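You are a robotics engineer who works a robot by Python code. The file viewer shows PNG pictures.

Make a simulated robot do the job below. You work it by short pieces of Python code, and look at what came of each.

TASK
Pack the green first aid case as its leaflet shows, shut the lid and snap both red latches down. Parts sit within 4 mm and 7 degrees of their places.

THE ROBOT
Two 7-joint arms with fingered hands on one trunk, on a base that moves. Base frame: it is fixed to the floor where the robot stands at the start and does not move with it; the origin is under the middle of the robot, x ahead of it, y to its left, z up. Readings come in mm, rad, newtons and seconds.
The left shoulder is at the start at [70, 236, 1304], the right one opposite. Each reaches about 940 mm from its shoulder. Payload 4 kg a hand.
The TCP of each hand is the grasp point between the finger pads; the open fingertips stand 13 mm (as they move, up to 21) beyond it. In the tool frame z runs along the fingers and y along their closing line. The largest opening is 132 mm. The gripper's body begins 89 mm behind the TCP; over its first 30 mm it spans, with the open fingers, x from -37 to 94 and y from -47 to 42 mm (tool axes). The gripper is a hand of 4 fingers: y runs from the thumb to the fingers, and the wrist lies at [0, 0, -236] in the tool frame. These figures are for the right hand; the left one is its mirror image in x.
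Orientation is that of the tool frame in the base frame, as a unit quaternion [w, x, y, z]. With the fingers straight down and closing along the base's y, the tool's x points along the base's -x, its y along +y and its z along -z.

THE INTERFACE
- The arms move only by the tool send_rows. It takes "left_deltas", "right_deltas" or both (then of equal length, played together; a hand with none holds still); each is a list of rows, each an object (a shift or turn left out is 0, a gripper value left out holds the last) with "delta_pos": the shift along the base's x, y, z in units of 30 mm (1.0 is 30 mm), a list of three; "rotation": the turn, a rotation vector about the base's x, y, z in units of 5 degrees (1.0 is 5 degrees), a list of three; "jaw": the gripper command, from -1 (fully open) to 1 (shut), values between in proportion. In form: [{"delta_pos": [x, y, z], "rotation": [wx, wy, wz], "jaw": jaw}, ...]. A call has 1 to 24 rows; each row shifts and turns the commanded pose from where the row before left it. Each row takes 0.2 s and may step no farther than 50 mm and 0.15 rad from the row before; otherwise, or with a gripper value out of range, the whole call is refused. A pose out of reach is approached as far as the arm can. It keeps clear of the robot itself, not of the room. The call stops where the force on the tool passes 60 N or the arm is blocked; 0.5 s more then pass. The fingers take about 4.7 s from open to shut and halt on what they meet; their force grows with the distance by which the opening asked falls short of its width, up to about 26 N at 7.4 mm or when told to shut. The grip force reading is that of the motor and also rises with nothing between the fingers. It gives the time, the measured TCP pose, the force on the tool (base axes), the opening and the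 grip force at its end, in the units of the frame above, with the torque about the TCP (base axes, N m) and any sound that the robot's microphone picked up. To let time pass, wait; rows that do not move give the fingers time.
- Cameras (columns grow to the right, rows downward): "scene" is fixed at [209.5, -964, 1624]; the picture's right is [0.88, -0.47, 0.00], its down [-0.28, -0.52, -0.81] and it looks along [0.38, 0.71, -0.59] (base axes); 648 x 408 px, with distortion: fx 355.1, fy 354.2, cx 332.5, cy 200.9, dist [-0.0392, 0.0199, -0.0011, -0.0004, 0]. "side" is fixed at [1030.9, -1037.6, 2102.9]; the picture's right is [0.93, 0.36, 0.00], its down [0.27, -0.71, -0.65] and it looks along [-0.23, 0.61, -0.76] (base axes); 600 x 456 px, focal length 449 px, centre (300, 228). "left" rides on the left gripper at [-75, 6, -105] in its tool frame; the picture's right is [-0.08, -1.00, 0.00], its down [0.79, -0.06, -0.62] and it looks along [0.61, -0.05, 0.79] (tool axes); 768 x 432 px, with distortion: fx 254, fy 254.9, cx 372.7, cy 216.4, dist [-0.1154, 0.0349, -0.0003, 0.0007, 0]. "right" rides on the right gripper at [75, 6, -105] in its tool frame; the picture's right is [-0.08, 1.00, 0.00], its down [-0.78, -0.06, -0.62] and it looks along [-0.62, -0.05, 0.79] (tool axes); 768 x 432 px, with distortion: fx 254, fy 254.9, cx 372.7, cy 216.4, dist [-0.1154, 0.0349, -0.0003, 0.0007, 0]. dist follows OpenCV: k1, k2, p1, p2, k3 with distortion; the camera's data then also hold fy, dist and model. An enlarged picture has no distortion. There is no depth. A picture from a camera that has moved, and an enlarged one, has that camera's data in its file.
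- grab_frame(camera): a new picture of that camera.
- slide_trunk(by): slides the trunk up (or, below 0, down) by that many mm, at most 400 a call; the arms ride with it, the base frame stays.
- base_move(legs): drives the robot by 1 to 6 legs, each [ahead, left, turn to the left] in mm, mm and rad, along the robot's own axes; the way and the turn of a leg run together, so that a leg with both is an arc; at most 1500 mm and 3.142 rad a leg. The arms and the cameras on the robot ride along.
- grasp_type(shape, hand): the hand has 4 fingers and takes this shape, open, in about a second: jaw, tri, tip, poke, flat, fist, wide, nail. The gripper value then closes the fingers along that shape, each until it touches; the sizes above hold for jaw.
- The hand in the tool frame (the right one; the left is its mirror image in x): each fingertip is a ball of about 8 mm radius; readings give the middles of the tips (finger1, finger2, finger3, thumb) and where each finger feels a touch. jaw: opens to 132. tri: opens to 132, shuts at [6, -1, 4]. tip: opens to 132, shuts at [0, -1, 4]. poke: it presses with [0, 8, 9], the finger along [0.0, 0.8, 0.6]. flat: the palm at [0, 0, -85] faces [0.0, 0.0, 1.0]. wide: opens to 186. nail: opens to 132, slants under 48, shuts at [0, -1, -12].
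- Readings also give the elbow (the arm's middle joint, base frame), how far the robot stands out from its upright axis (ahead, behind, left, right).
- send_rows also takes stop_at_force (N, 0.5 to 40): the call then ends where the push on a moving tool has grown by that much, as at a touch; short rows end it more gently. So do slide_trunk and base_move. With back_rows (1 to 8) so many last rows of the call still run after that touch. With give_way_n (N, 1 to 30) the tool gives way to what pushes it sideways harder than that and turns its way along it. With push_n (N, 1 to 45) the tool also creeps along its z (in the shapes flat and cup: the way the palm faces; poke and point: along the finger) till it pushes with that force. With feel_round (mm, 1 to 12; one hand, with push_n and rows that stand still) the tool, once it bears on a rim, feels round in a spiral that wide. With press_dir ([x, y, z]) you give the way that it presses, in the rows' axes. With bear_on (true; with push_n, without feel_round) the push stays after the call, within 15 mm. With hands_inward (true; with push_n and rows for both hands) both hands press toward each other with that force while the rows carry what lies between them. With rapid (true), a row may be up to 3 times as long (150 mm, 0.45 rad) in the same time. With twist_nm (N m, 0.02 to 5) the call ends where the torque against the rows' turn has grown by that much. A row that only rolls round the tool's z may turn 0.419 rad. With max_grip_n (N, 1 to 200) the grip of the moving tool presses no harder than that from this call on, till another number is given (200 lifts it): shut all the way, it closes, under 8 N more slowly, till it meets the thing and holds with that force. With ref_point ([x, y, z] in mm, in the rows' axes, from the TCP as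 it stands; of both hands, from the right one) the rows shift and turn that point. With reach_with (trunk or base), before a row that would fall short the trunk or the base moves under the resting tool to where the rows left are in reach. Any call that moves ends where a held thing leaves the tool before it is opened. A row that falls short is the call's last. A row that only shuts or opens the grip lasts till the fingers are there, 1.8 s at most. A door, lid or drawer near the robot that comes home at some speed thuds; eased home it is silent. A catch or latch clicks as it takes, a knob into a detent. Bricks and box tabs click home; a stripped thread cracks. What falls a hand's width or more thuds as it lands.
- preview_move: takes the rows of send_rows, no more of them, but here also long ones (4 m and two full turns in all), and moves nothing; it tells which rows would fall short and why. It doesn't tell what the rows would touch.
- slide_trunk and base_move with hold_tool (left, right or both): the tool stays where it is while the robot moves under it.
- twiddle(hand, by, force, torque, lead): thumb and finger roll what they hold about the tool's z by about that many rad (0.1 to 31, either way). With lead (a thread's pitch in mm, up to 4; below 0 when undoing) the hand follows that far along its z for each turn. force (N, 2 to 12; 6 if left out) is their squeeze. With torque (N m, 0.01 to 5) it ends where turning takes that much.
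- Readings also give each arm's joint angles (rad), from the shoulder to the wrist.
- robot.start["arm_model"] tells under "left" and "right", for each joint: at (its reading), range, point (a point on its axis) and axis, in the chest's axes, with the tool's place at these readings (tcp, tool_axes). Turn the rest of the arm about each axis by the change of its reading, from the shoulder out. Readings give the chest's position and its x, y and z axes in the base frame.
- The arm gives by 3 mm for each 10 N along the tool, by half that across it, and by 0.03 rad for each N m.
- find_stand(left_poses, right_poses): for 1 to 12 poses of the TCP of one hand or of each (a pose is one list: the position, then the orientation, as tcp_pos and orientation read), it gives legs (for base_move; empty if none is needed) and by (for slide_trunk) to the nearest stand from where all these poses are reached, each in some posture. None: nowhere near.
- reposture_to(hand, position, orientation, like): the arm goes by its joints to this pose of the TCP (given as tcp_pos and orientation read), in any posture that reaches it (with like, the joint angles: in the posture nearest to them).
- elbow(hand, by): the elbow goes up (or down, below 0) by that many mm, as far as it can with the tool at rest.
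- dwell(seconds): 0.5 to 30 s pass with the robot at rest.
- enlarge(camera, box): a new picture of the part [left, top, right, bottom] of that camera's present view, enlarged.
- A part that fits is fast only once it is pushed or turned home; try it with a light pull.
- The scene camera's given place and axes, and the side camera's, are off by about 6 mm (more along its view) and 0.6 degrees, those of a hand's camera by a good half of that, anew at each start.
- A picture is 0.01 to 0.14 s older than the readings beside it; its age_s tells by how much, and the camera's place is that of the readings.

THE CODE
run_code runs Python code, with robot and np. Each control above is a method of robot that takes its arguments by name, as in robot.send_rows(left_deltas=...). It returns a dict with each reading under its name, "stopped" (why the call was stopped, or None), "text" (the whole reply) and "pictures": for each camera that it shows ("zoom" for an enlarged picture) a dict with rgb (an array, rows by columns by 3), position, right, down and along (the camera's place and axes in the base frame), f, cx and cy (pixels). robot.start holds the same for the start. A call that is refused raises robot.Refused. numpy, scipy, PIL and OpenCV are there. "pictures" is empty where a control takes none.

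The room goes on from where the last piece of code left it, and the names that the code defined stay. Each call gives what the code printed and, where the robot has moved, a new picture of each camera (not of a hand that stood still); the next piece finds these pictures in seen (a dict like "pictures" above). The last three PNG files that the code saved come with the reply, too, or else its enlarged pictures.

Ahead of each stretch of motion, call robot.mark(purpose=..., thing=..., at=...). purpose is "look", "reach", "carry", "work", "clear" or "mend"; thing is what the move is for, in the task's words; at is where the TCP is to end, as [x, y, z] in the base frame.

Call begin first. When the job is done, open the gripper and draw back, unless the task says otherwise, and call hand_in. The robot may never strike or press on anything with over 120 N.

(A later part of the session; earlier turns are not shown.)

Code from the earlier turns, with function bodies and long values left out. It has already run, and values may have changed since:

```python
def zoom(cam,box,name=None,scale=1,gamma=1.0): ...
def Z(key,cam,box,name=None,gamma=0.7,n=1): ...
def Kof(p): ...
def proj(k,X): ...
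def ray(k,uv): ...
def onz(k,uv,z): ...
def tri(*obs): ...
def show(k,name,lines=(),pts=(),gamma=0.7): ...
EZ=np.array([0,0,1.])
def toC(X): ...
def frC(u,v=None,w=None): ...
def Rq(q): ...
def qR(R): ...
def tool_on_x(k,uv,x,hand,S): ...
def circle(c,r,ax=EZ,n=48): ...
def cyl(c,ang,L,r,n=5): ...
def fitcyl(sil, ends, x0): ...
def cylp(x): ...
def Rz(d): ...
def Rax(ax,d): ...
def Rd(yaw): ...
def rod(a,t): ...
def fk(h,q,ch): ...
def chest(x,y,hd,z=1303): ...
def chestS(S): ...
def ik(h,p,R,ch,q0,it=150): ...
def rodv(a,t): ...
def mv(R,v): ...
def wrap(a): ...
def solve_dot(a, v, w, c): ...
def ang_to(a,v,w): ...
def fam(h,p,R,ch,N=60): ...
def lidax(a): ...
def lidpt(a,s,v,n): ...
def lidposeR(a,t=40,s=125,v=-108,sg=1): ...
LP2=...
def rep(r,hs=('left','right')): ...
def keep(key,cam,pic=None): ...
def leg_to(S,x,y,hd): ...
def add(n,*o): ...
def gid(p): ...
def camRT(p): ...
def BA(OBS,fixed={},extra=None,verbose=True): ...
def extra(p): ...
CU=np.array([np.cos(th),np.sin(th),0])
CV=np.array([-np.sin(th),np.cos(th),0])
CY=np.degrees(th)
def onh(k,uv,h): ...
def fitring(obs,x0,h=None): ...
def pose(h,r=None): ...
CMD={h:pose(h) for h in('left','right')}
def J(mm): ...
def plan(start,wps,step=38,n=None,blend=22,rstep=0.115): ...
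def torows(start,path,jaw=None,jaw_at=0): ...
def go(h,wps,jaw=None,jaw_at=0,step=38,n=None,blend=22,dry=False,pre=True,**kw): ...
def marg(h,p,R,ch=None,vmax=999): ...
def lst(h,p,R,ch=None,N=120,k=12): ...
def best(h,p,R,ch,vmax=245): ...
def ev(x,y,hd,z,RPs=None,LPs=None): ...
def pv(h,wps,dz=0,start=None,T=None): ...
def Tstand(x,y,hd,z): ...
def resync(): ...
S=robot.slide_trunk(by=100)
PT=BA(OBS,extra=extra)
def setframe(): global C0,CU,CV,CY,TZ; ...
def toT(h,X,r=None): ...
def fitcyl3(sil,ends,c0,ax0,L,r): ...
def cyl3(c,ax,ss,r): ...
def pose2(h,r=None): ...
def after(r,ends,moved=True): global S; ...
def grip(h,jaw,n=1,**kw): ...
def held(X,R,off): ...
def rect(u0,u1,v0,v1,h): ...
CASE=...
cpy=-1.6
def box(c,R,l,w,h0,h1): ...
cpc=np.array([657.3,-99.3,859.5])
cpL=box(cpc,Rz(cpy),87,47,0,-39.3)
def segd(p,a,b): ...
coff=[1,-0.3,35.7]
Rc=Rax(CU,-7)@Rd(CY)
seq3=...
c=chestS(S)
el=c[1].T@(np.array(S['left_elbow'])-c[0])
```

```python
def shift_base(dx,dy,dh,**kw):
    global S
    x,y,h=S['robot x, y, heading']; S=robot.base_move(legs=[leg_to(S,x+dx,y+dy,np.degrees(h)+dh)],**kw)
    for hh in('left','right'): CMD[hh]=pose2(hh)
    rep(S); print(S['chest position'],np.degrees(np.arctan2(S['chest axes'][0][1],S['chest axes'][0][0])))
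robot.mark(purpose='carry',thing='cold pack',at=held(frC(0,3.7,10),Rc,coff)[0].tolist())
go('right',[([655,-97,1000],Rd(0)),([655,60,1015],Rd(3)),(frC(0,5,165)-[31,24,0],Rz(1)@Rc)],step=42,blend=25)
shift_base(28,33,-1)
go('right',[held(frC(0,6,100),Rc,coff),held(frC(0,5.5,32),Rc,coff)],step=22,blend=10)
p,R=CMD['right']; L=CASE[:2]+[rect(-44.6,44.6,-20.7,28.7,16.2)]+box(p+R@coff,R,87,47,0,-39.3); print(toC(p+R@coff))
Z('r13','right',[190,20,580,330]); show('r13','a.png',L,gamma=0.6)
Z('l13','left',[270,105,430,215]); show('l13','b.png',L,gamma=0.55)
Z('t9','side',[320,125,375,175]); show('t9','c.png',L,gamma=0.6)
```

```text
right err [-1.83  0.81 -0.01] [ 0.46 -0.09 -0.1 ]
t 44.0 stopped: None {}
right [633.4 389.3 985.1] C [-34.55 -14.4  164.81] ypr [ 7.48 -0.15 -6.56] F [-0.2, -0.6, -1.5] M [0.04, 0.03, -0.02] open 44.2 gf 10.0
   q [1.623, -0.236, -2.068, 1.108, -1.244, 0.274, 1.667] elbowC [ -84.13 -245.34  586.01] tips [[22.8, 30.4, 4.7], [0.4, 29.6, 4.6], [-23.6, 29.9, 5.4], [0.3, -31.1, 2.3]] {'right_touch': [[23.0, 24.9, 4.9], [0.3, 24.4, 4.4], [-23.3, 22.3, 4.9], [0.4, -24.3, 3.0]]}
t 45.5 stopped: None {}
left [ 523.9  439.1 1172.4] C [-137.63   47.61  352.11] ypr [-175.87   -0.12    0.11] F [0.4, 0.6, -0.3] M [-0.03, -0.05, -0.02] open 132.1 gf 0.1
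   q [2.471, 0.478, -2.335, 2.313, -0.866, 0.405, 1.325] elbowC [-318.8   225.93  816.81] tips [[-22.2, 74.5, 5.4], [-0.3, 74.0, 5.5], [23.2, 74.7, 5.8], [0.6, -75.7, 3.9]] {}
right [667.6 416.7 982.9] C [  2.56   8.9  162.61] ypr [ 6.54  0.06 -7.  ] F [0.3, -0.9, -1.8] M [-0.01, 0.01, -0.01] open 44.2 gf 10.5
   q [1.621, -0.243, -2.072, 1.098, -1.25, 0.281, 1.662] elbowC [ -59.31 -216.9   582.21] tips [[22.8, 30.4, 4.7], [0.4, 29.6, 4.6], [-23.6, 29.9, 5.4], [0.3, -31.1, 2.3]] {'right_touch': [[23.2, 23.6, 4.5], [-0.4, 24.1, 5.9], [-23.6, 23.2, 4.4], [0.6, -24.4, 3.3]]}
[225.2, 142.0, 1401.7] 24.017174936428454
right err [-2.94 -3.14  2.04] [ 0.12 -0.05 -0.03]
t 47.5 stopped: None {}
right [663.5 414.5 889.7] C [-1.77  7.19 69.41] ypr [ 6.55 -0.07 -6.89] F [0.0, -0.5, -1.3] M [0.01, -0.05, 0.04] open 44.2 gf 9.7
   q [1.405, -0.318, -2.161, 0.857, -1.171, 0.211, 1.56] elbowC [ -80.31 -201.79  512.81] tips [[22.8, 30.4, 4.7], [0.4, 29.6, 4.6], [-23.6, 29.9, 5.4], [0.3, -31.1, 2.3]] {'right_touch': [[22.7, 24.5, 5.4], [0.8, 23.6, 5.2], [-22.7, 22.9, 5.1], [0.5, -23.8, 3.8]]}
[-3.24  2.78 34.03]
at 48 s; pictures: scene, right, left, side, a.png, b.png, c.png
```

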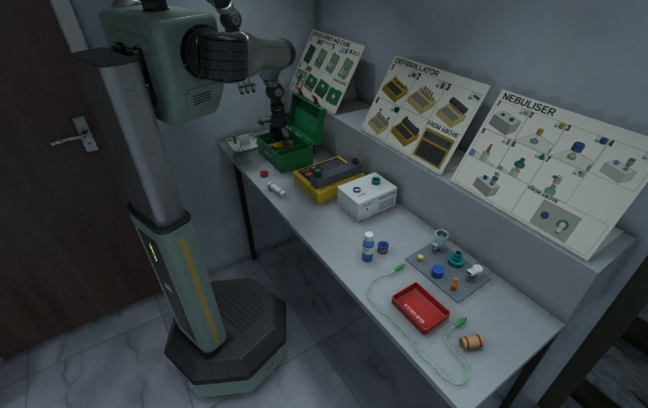

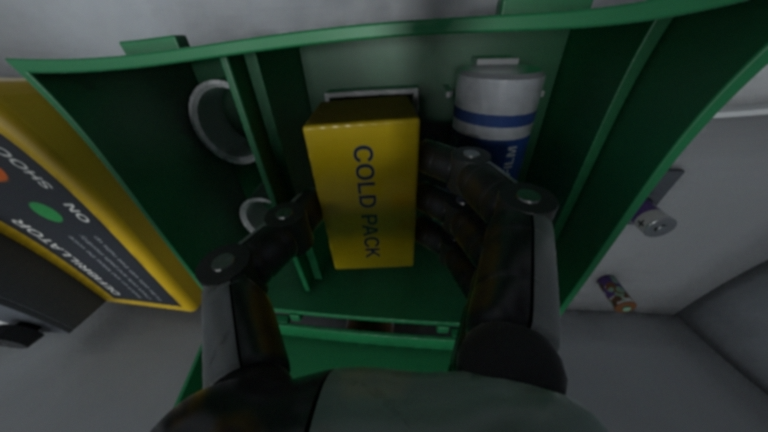

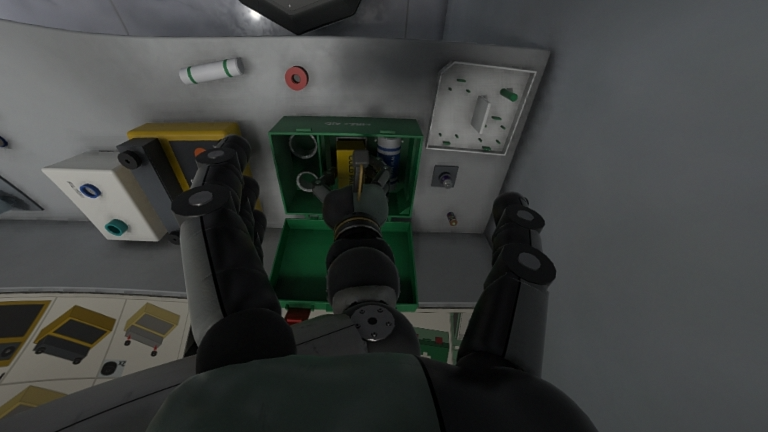

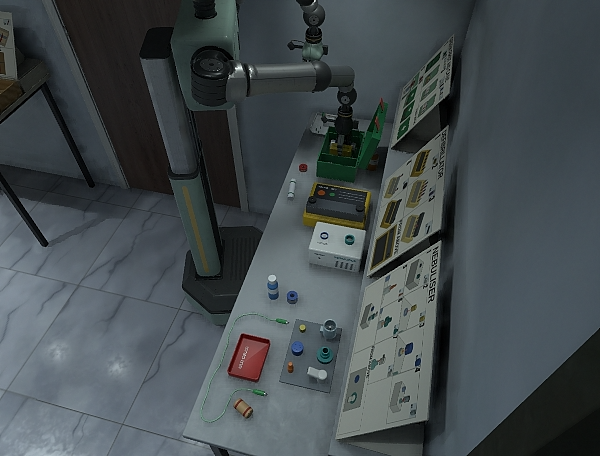

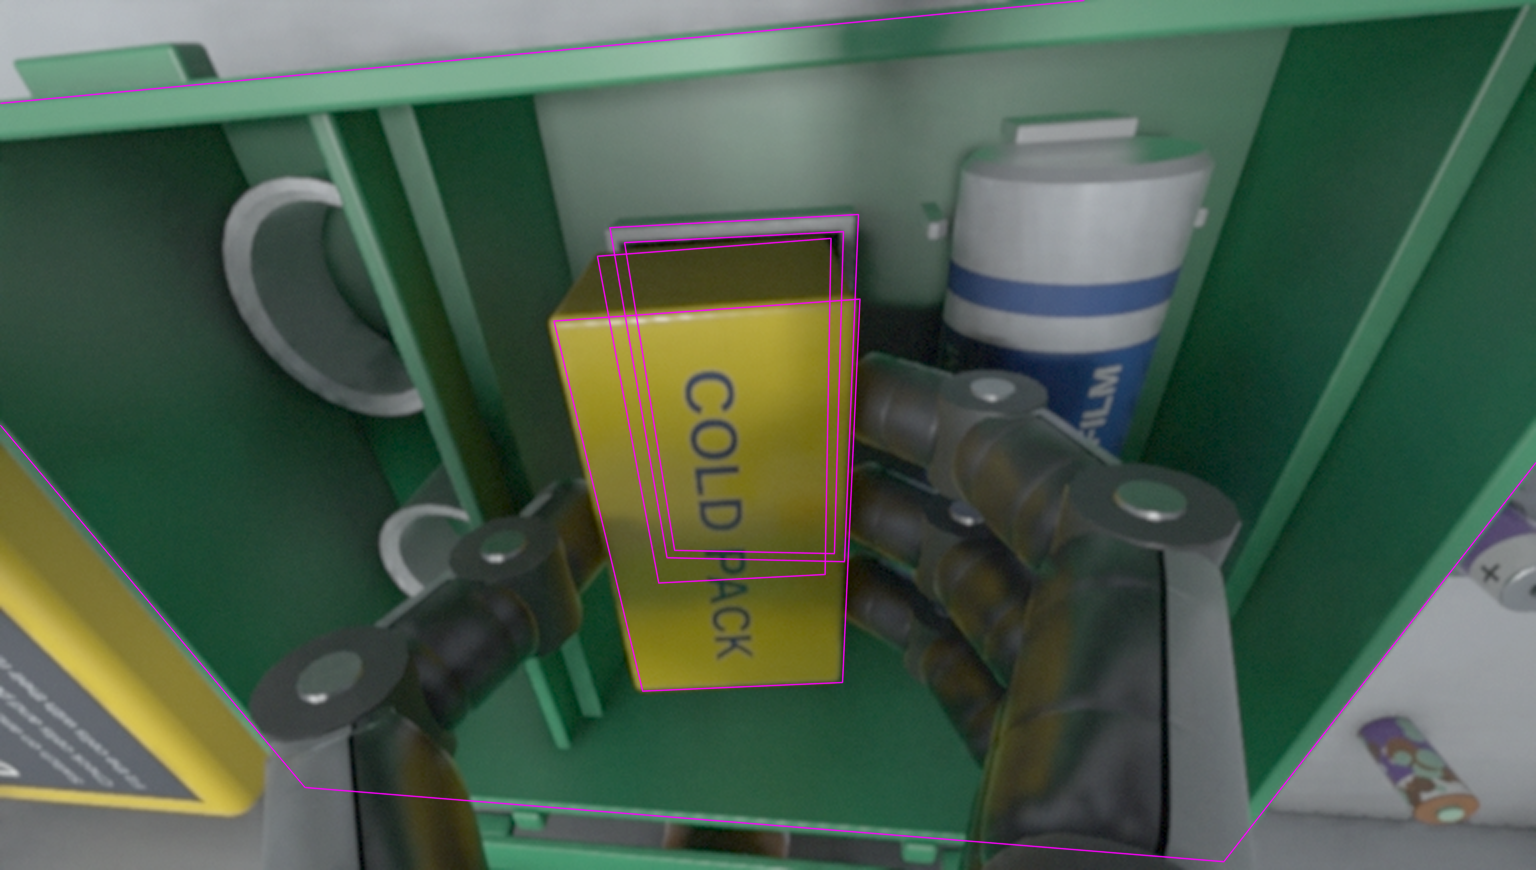

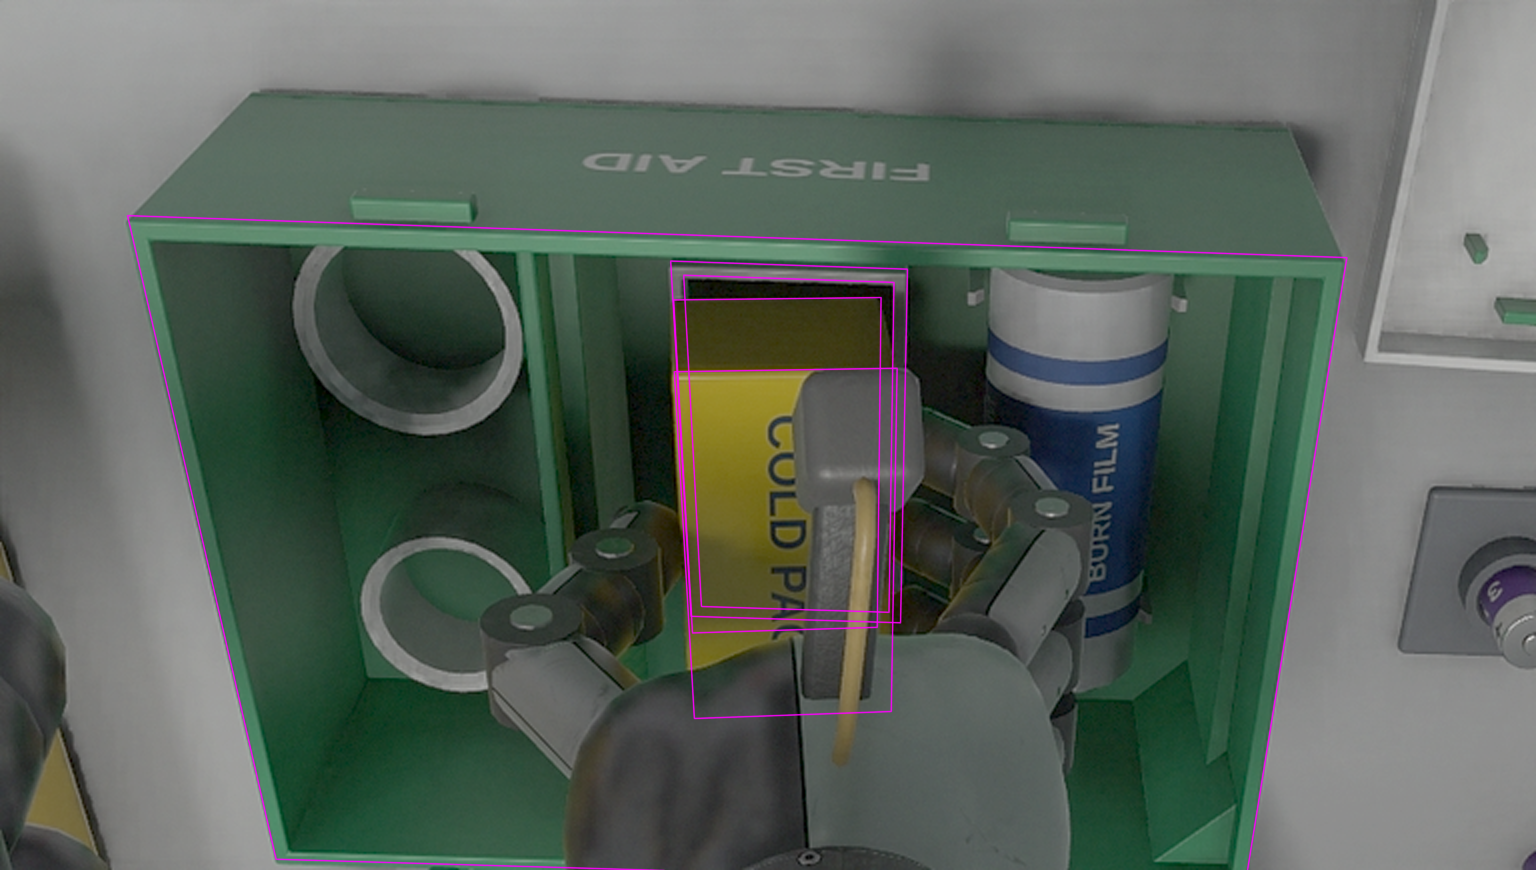

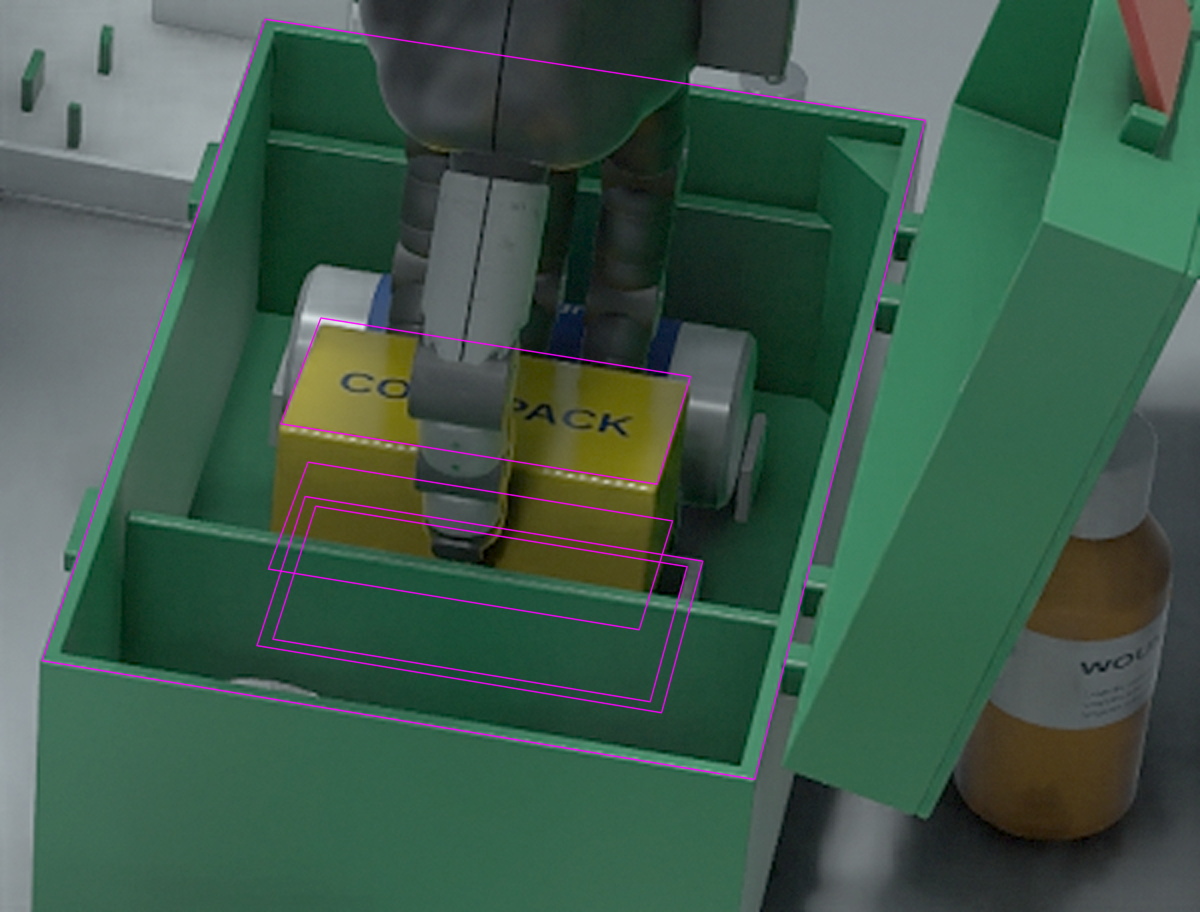

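```python
go('right',[held(frC(0,4.3,21),Rc,coff)],step=10)
def cpshow():
    p,R=CMD['right']; L=CASE[:2]+[rect(-44.6,44.6,-20.7,28.7,16.2)]+box(p+R@coff,R,87,47,0,-39.3); print(toC(p+R@coff))
    Z('r13','right',[290,70,440,150]); show('r13','a.png',(),gamma=0.55)
    Z('l13','left',[315,125,385,175]); show('l13','b.png',(),gamma=0.5)
    Z('t9','side',[320,125,375,175]); show('t9','c.png',L,gamma=0.6)
cpshow()
```

```text
right err [0.87 1.6  0.64] [ 0.12 -0.05 -0.03]
t 48.8 stopped: None {}
right [667.1 417.  877.5] C [ 2.1   9.26 57.21] ypr [ 6.55 -0.07 -6.89] F [0.1, 0.4, -0.7] M [0.02, 0.0, 0.0] open 44.2 gf 10.1
   q [1.347, -0.344, -2.147, 0.747, -1.189, 0.192, 1.487] elbowC [ -89.07 -196.56  494.11] tips [[22.8, 30.4, 4.7], [0.4, 29.6, 4.6], [-23.6, 29.9, 5.4], [0.3, -31.1, 2.3]] {'right_touch': [[23.4, 24.9, 4.5], [0.3, 24.0, 4.8], [-23.2, 22.6, 5.7], [-0.1, -23.4, 3.3]]}
[ 0.55  5.08 21.32]
at 49 s; pictures: scene, right, side, a.png, b.png, c.png
```

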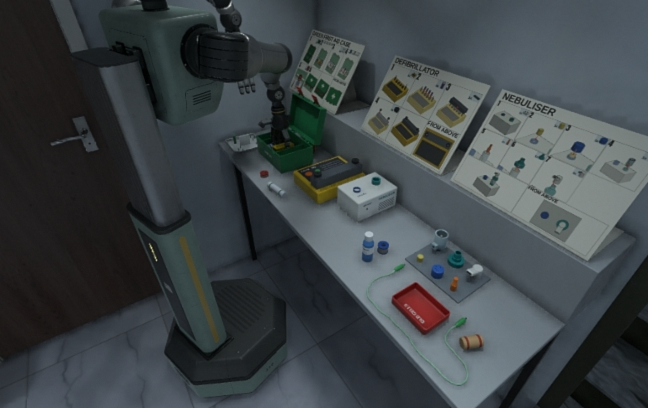

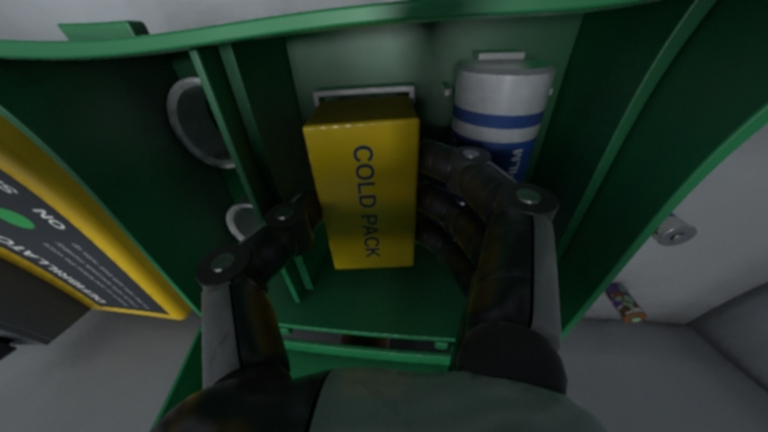

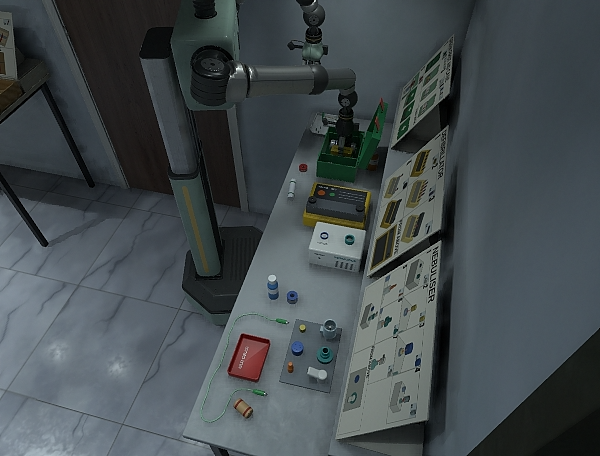

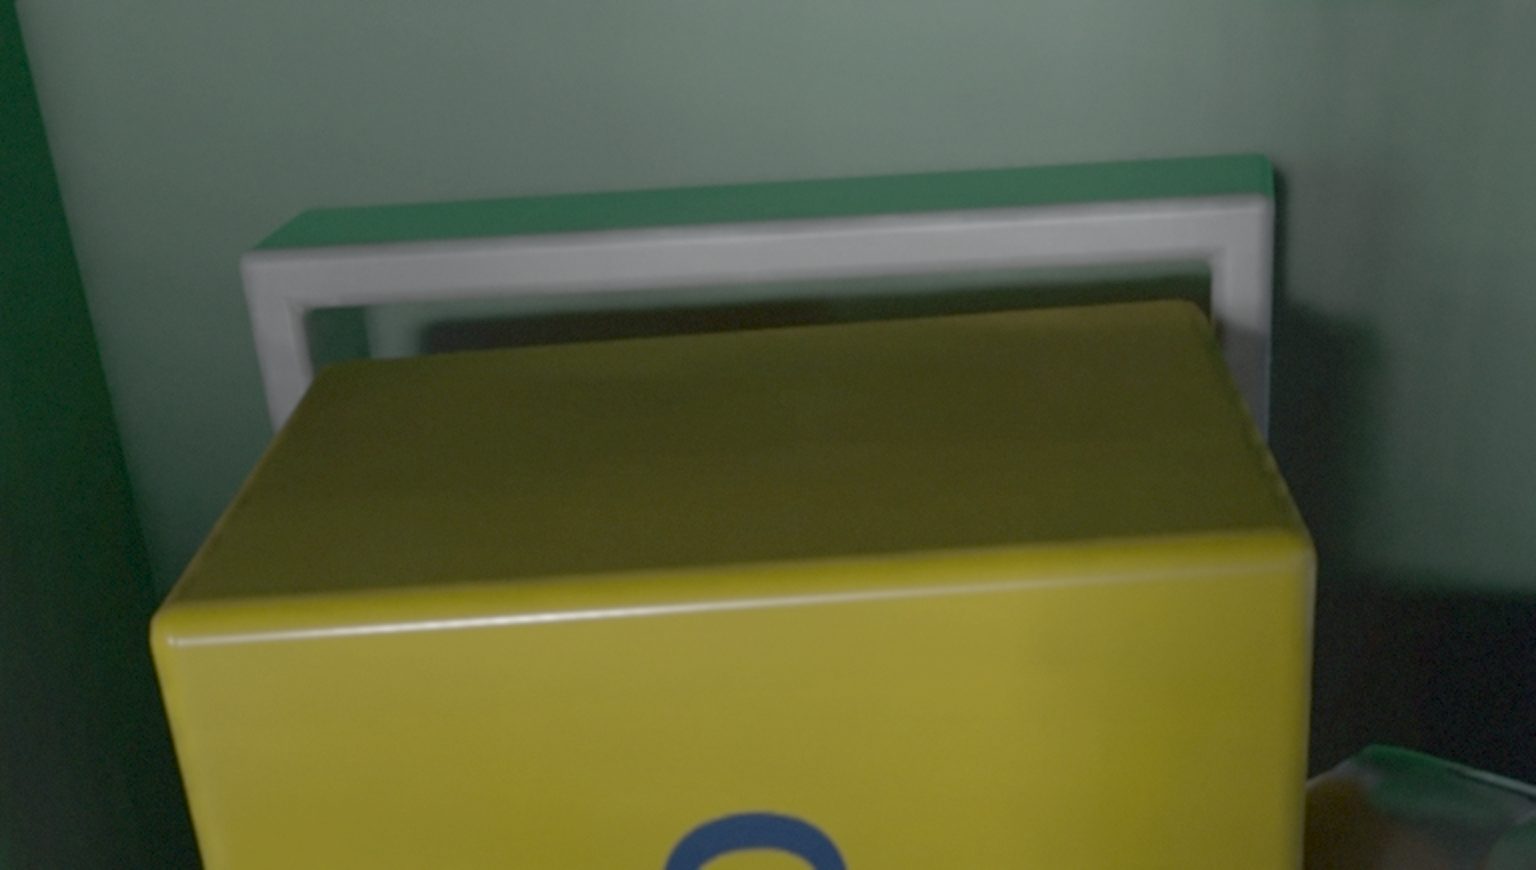

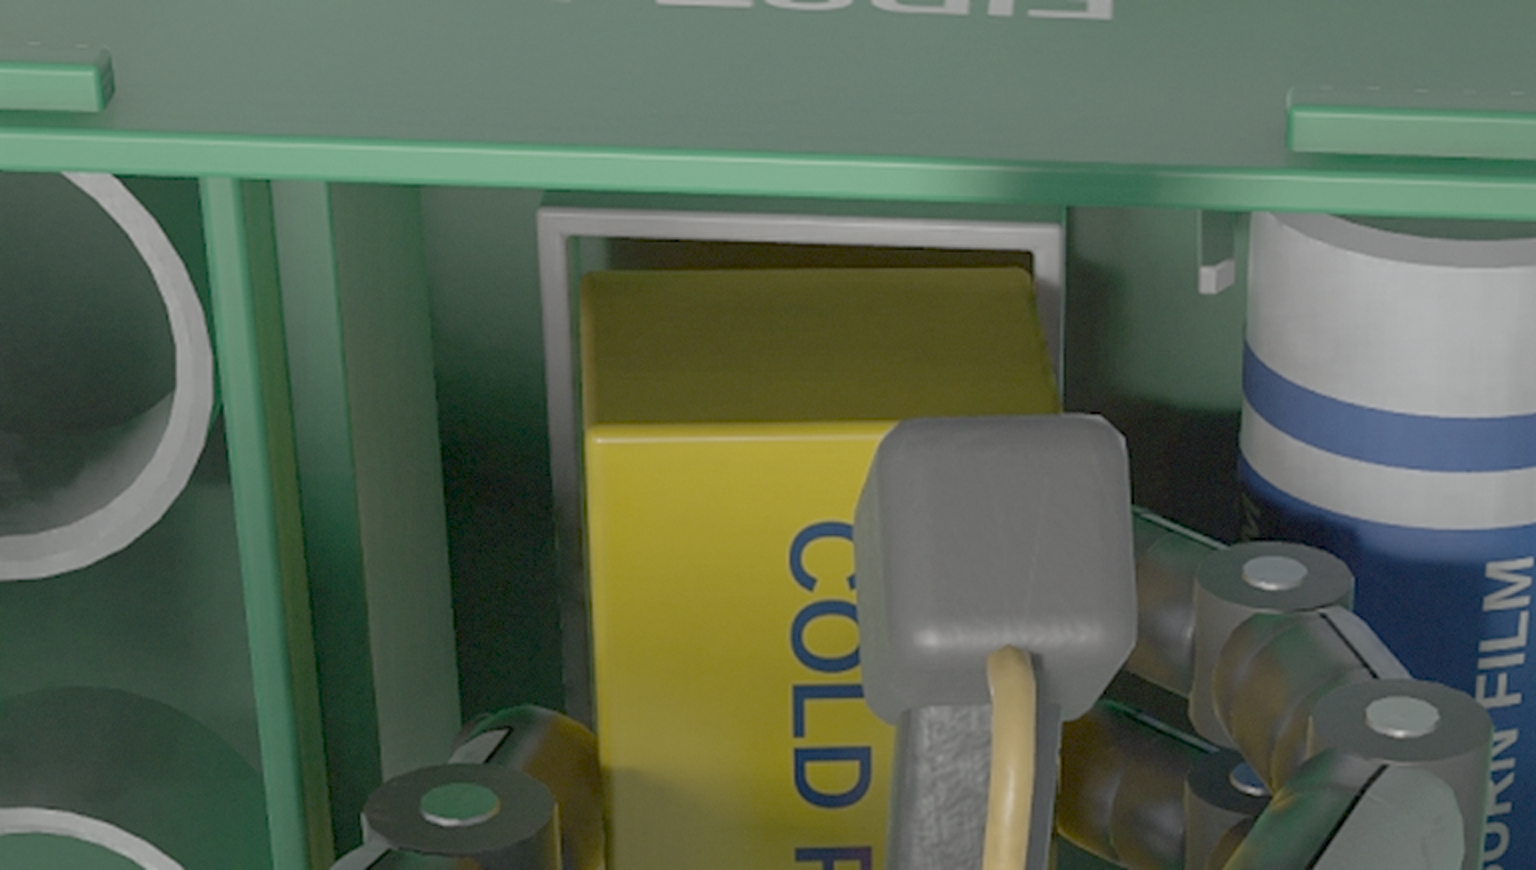

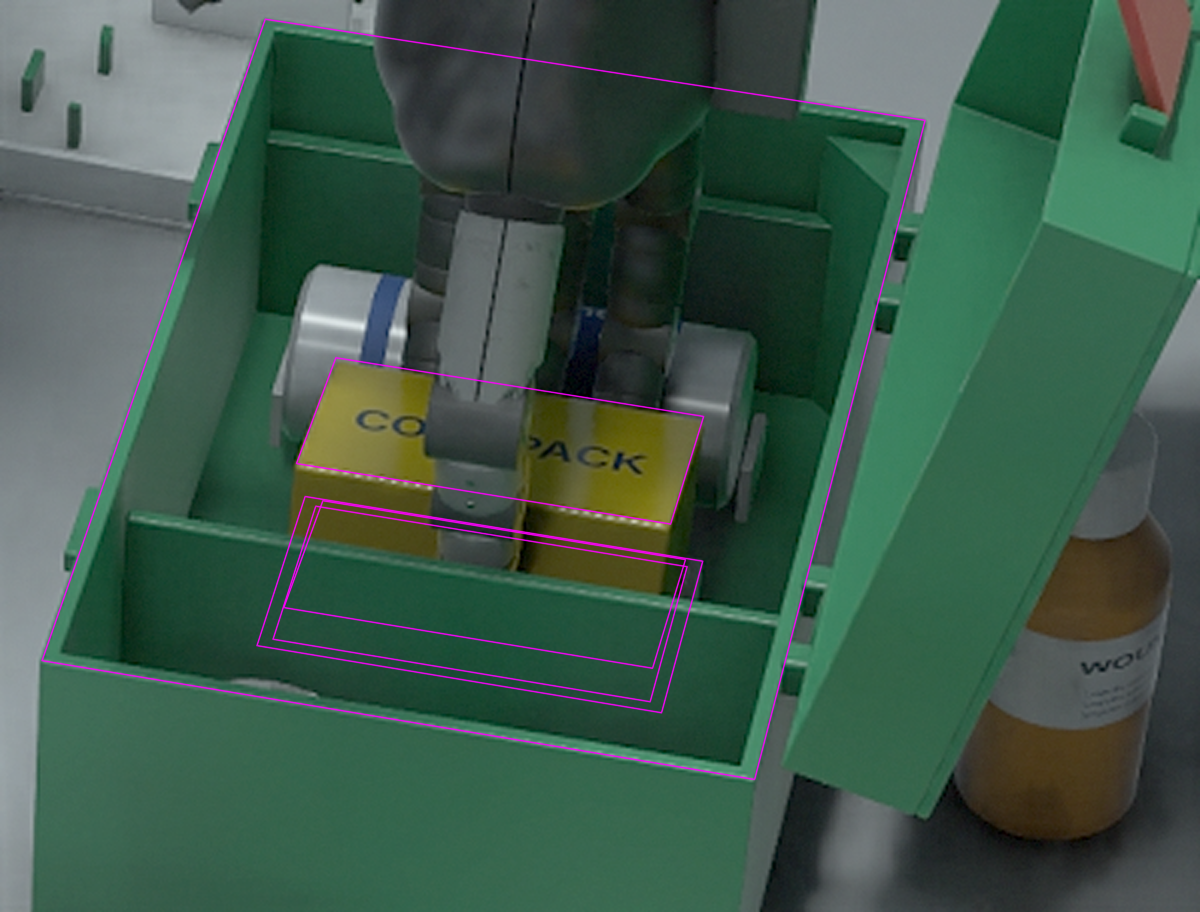

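```python
p,R=CMD['right']
go('right',[(p+0.3*CU-1.2*CV-2*EZ,R),(p+0.3*CU-1.2*CV-11.5*EZ,R)],step=4,blend=1,stop_at_force=2.5)
cpshow()
```

```text
right err [0.7  2.76 0.52] [ 0.06 -0.03 -0.01]
t 50.6 stopped: stopped in row 6 (right hand): the force on the tool changed by as much as was asked; the commanded pose now lies on the row's line, as far along as the tool got {}
right [668.3 419.4 866.3] C [ 3.56 11.5  46.01] ypr [ 6.55 -0.07 -6.89] F [-0.5, -1.1, -0.6] M [0.02, 0.03, 0.06] open 43.9 gf 9.9
   q [1.321, -0.36, -2.166, 0.703, -1.176, 0.199, 1.47] elbowC [ -96.47 -192.58  487.71] tips [[22.8, 30.4, 4.7], [0.4, 29.6, 4.6], [-23.6, 29.9, 5.4], [0.3, -31.1, 2.3]] {'right_touch': [[22.7, 23.7, 5.0], [0.3, 23.5, 4.9], [-23.0, 22.6, 4.6], [0.0, -23.7, 2.9]]}
{'stopped in row 6 (right hand)': "the force on the tool changed by as much as was asked; the commanded pose now lies on the row's line, as far along as the tool got"}
[ 1.88  6.57 10.33]
at 51 s; pictures: scene, right, side, a.png, b.png, c.png
```

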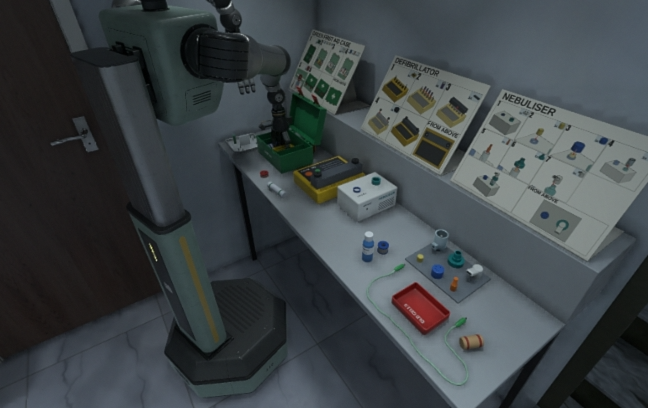

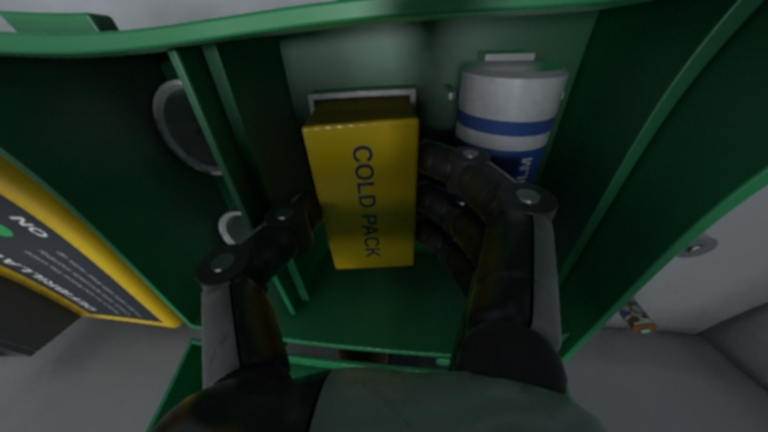

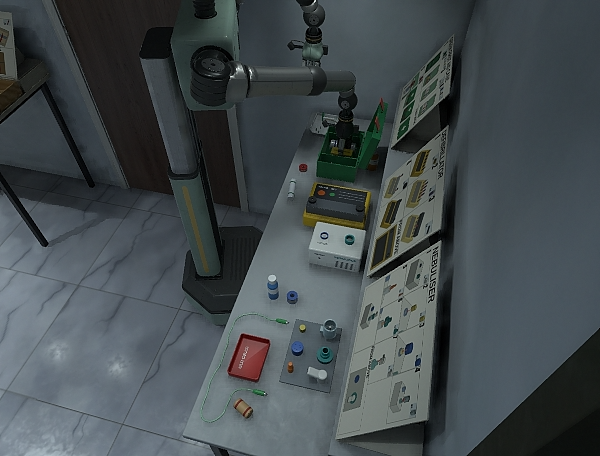

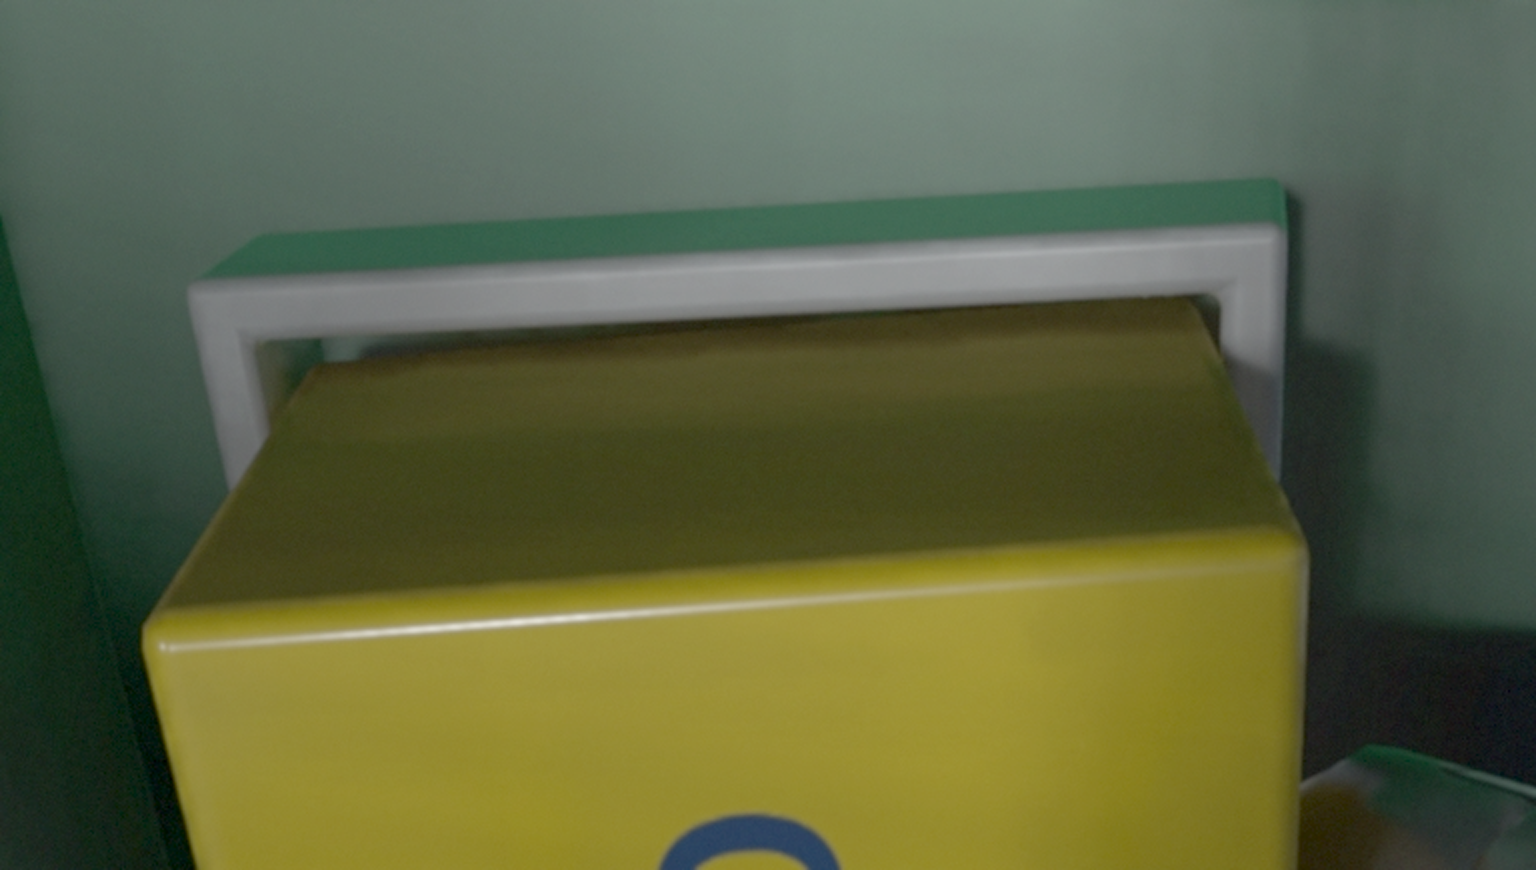

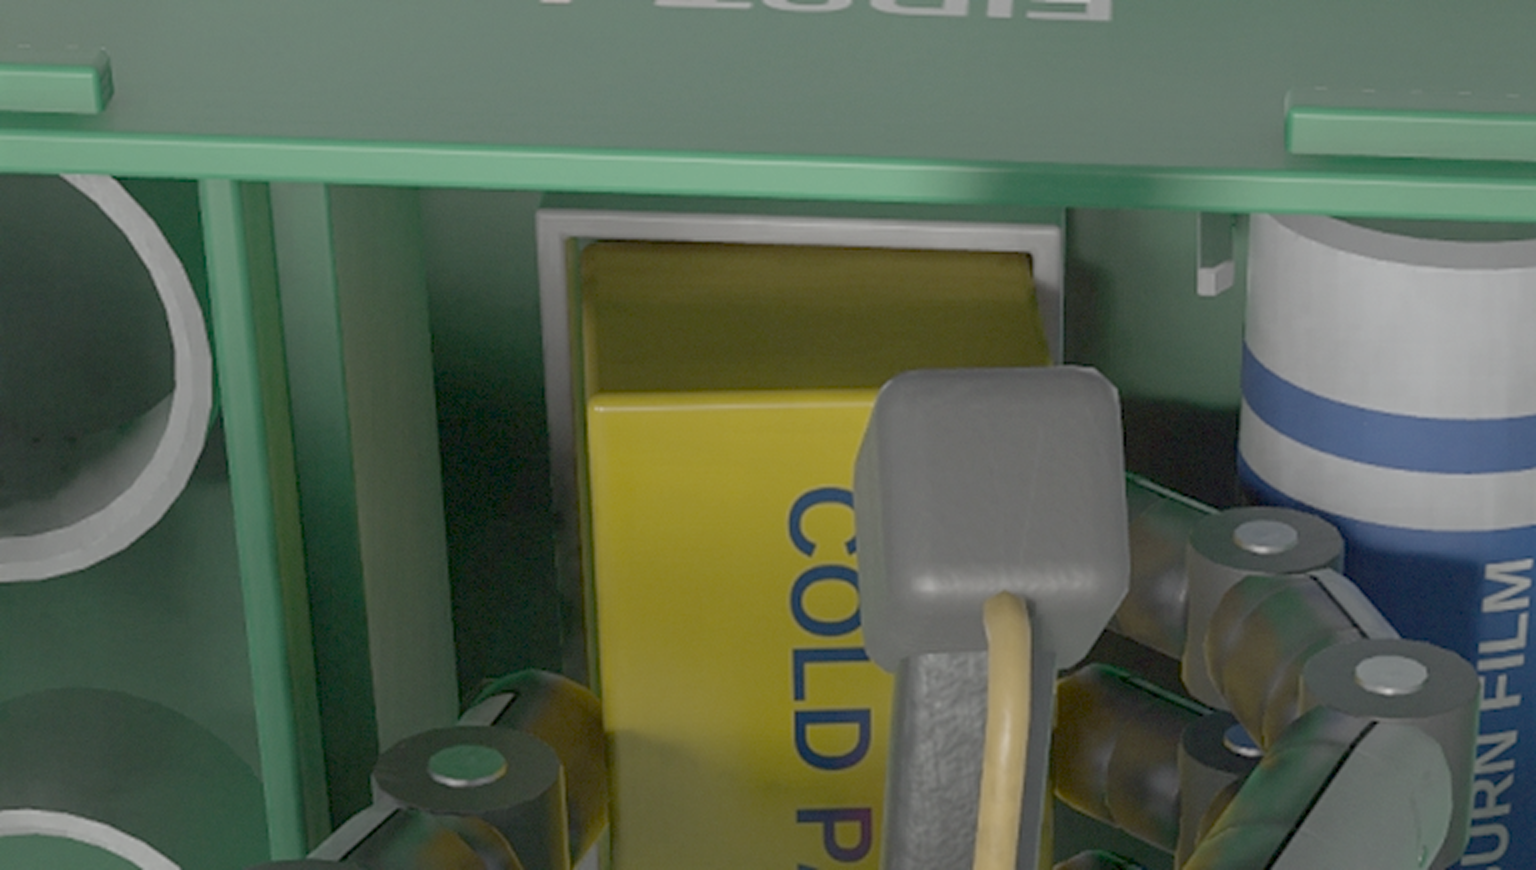

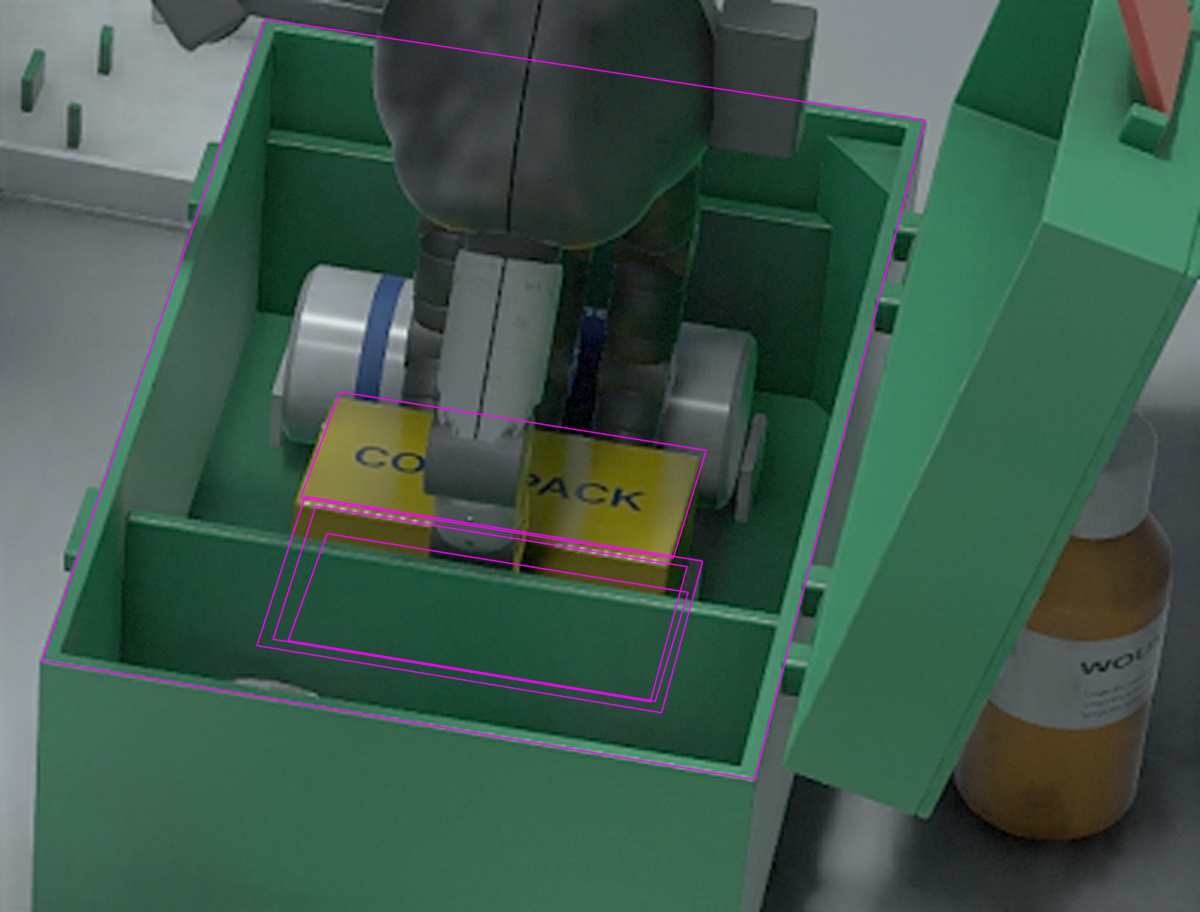

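```python
robot.mark(purpose='clear',thing='cold pack',at=frC(0,12,130).tolist())
grip('right',J(51.5))
bb=PT['bbtop'].copy()
p,R=CMD['right']
robot.mark(purpose='reach',thing='blue eye wash bottle',at=(bb-EZ*5).tolist())
go('right',[(p+EZ*75+CV*4,R),(frC(-5,-50,165),Rd(CY)),([675,30,990],Rd(3)),(bb+[3,25,42],Rd(0)),(bb+[0,1,26],Rd(0))],jaw=J(46),jaw_at=5,step=40,blend=14)
def bottle(top,R=np.eye(3),r=17.6,H=101.6): return [circle(top,12.8,R[:,2]),circle(top-R[:,2]*20,12.8,R[:,2]),circle(top-R[:,2]*(H-3),r,R[:,2])]
Z('r14','right',[190,40,580,330]); show('r14','a.png',bottle(bb))
Z('t10','scene',[340,200,400,270]); show('t10','b.png',bottle(bb))
Z('l14','left',[270,105,430,215]); show('l14','c.png',CASE[:1]+box(frC(0,4,3),Rz(CY),87,47,39.3,39.3),gamma=0.55)
```

```text
right err [ 0.24 -1.01  1.76] [ 0.11  0.12 -0.01]
t 52.1 stopped: None {}
right [668.4 418.  868.1] C [ 3.5  10.1  47.81] ypr [ 6.54  0.04 -6.77] F [-0.5, -1.5, 1.5] M [0.1, 0.01, 0.0] open 50.8 gf 0.1
   q [1.325, -0.356, -2.162, 0.709, -1.175, 0.197, 1.471] elbowC [ -91.78 -193.02  487.71] tips [[23.6, 33.7, 5.2], [-0.6, 33.0, 5.5], [-23.6, 32.6, 4.8], [0.1, -34.3, 2.7]] {'right_touch': [[22.7, 50.4, -3.5], [-0.4, 50.9, -3.4], [-22.8, 50.9, -3.9], [-0.1, -41.4, -3.9]]}
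{'left_mean force': [0.25, -0.04, 0.02], 'right_mean force': [0.09, -0.45, 0.25]}
right err [ 1.74 -1.6   1.21] [0.   0.23 0.34]
t 58.0 stopped: None {}
right [ 663.5 -314.7  949. ] C [ -85.27 -717.22  128.71] ypr [0.34 0.23 0.  ] F [0.1, 0.5, -0.2] M [0.0, -0.03, 0.0] open 45.6 gf 0.0
   q [1.6, 1.95, -2.054, 1.899, -1.14, -0.152, 0.333] elbowC [-338.18 -769.2   566.01] tips [[23.0, 31.6, 4.9], [0.1, 31.7, 4.9], [-22.3, 30.9, 5.1], [0.1, -33.2, 4.2]] {}
at 58 s; pictures: scene, right, side, a.png, b.png, c.png
```

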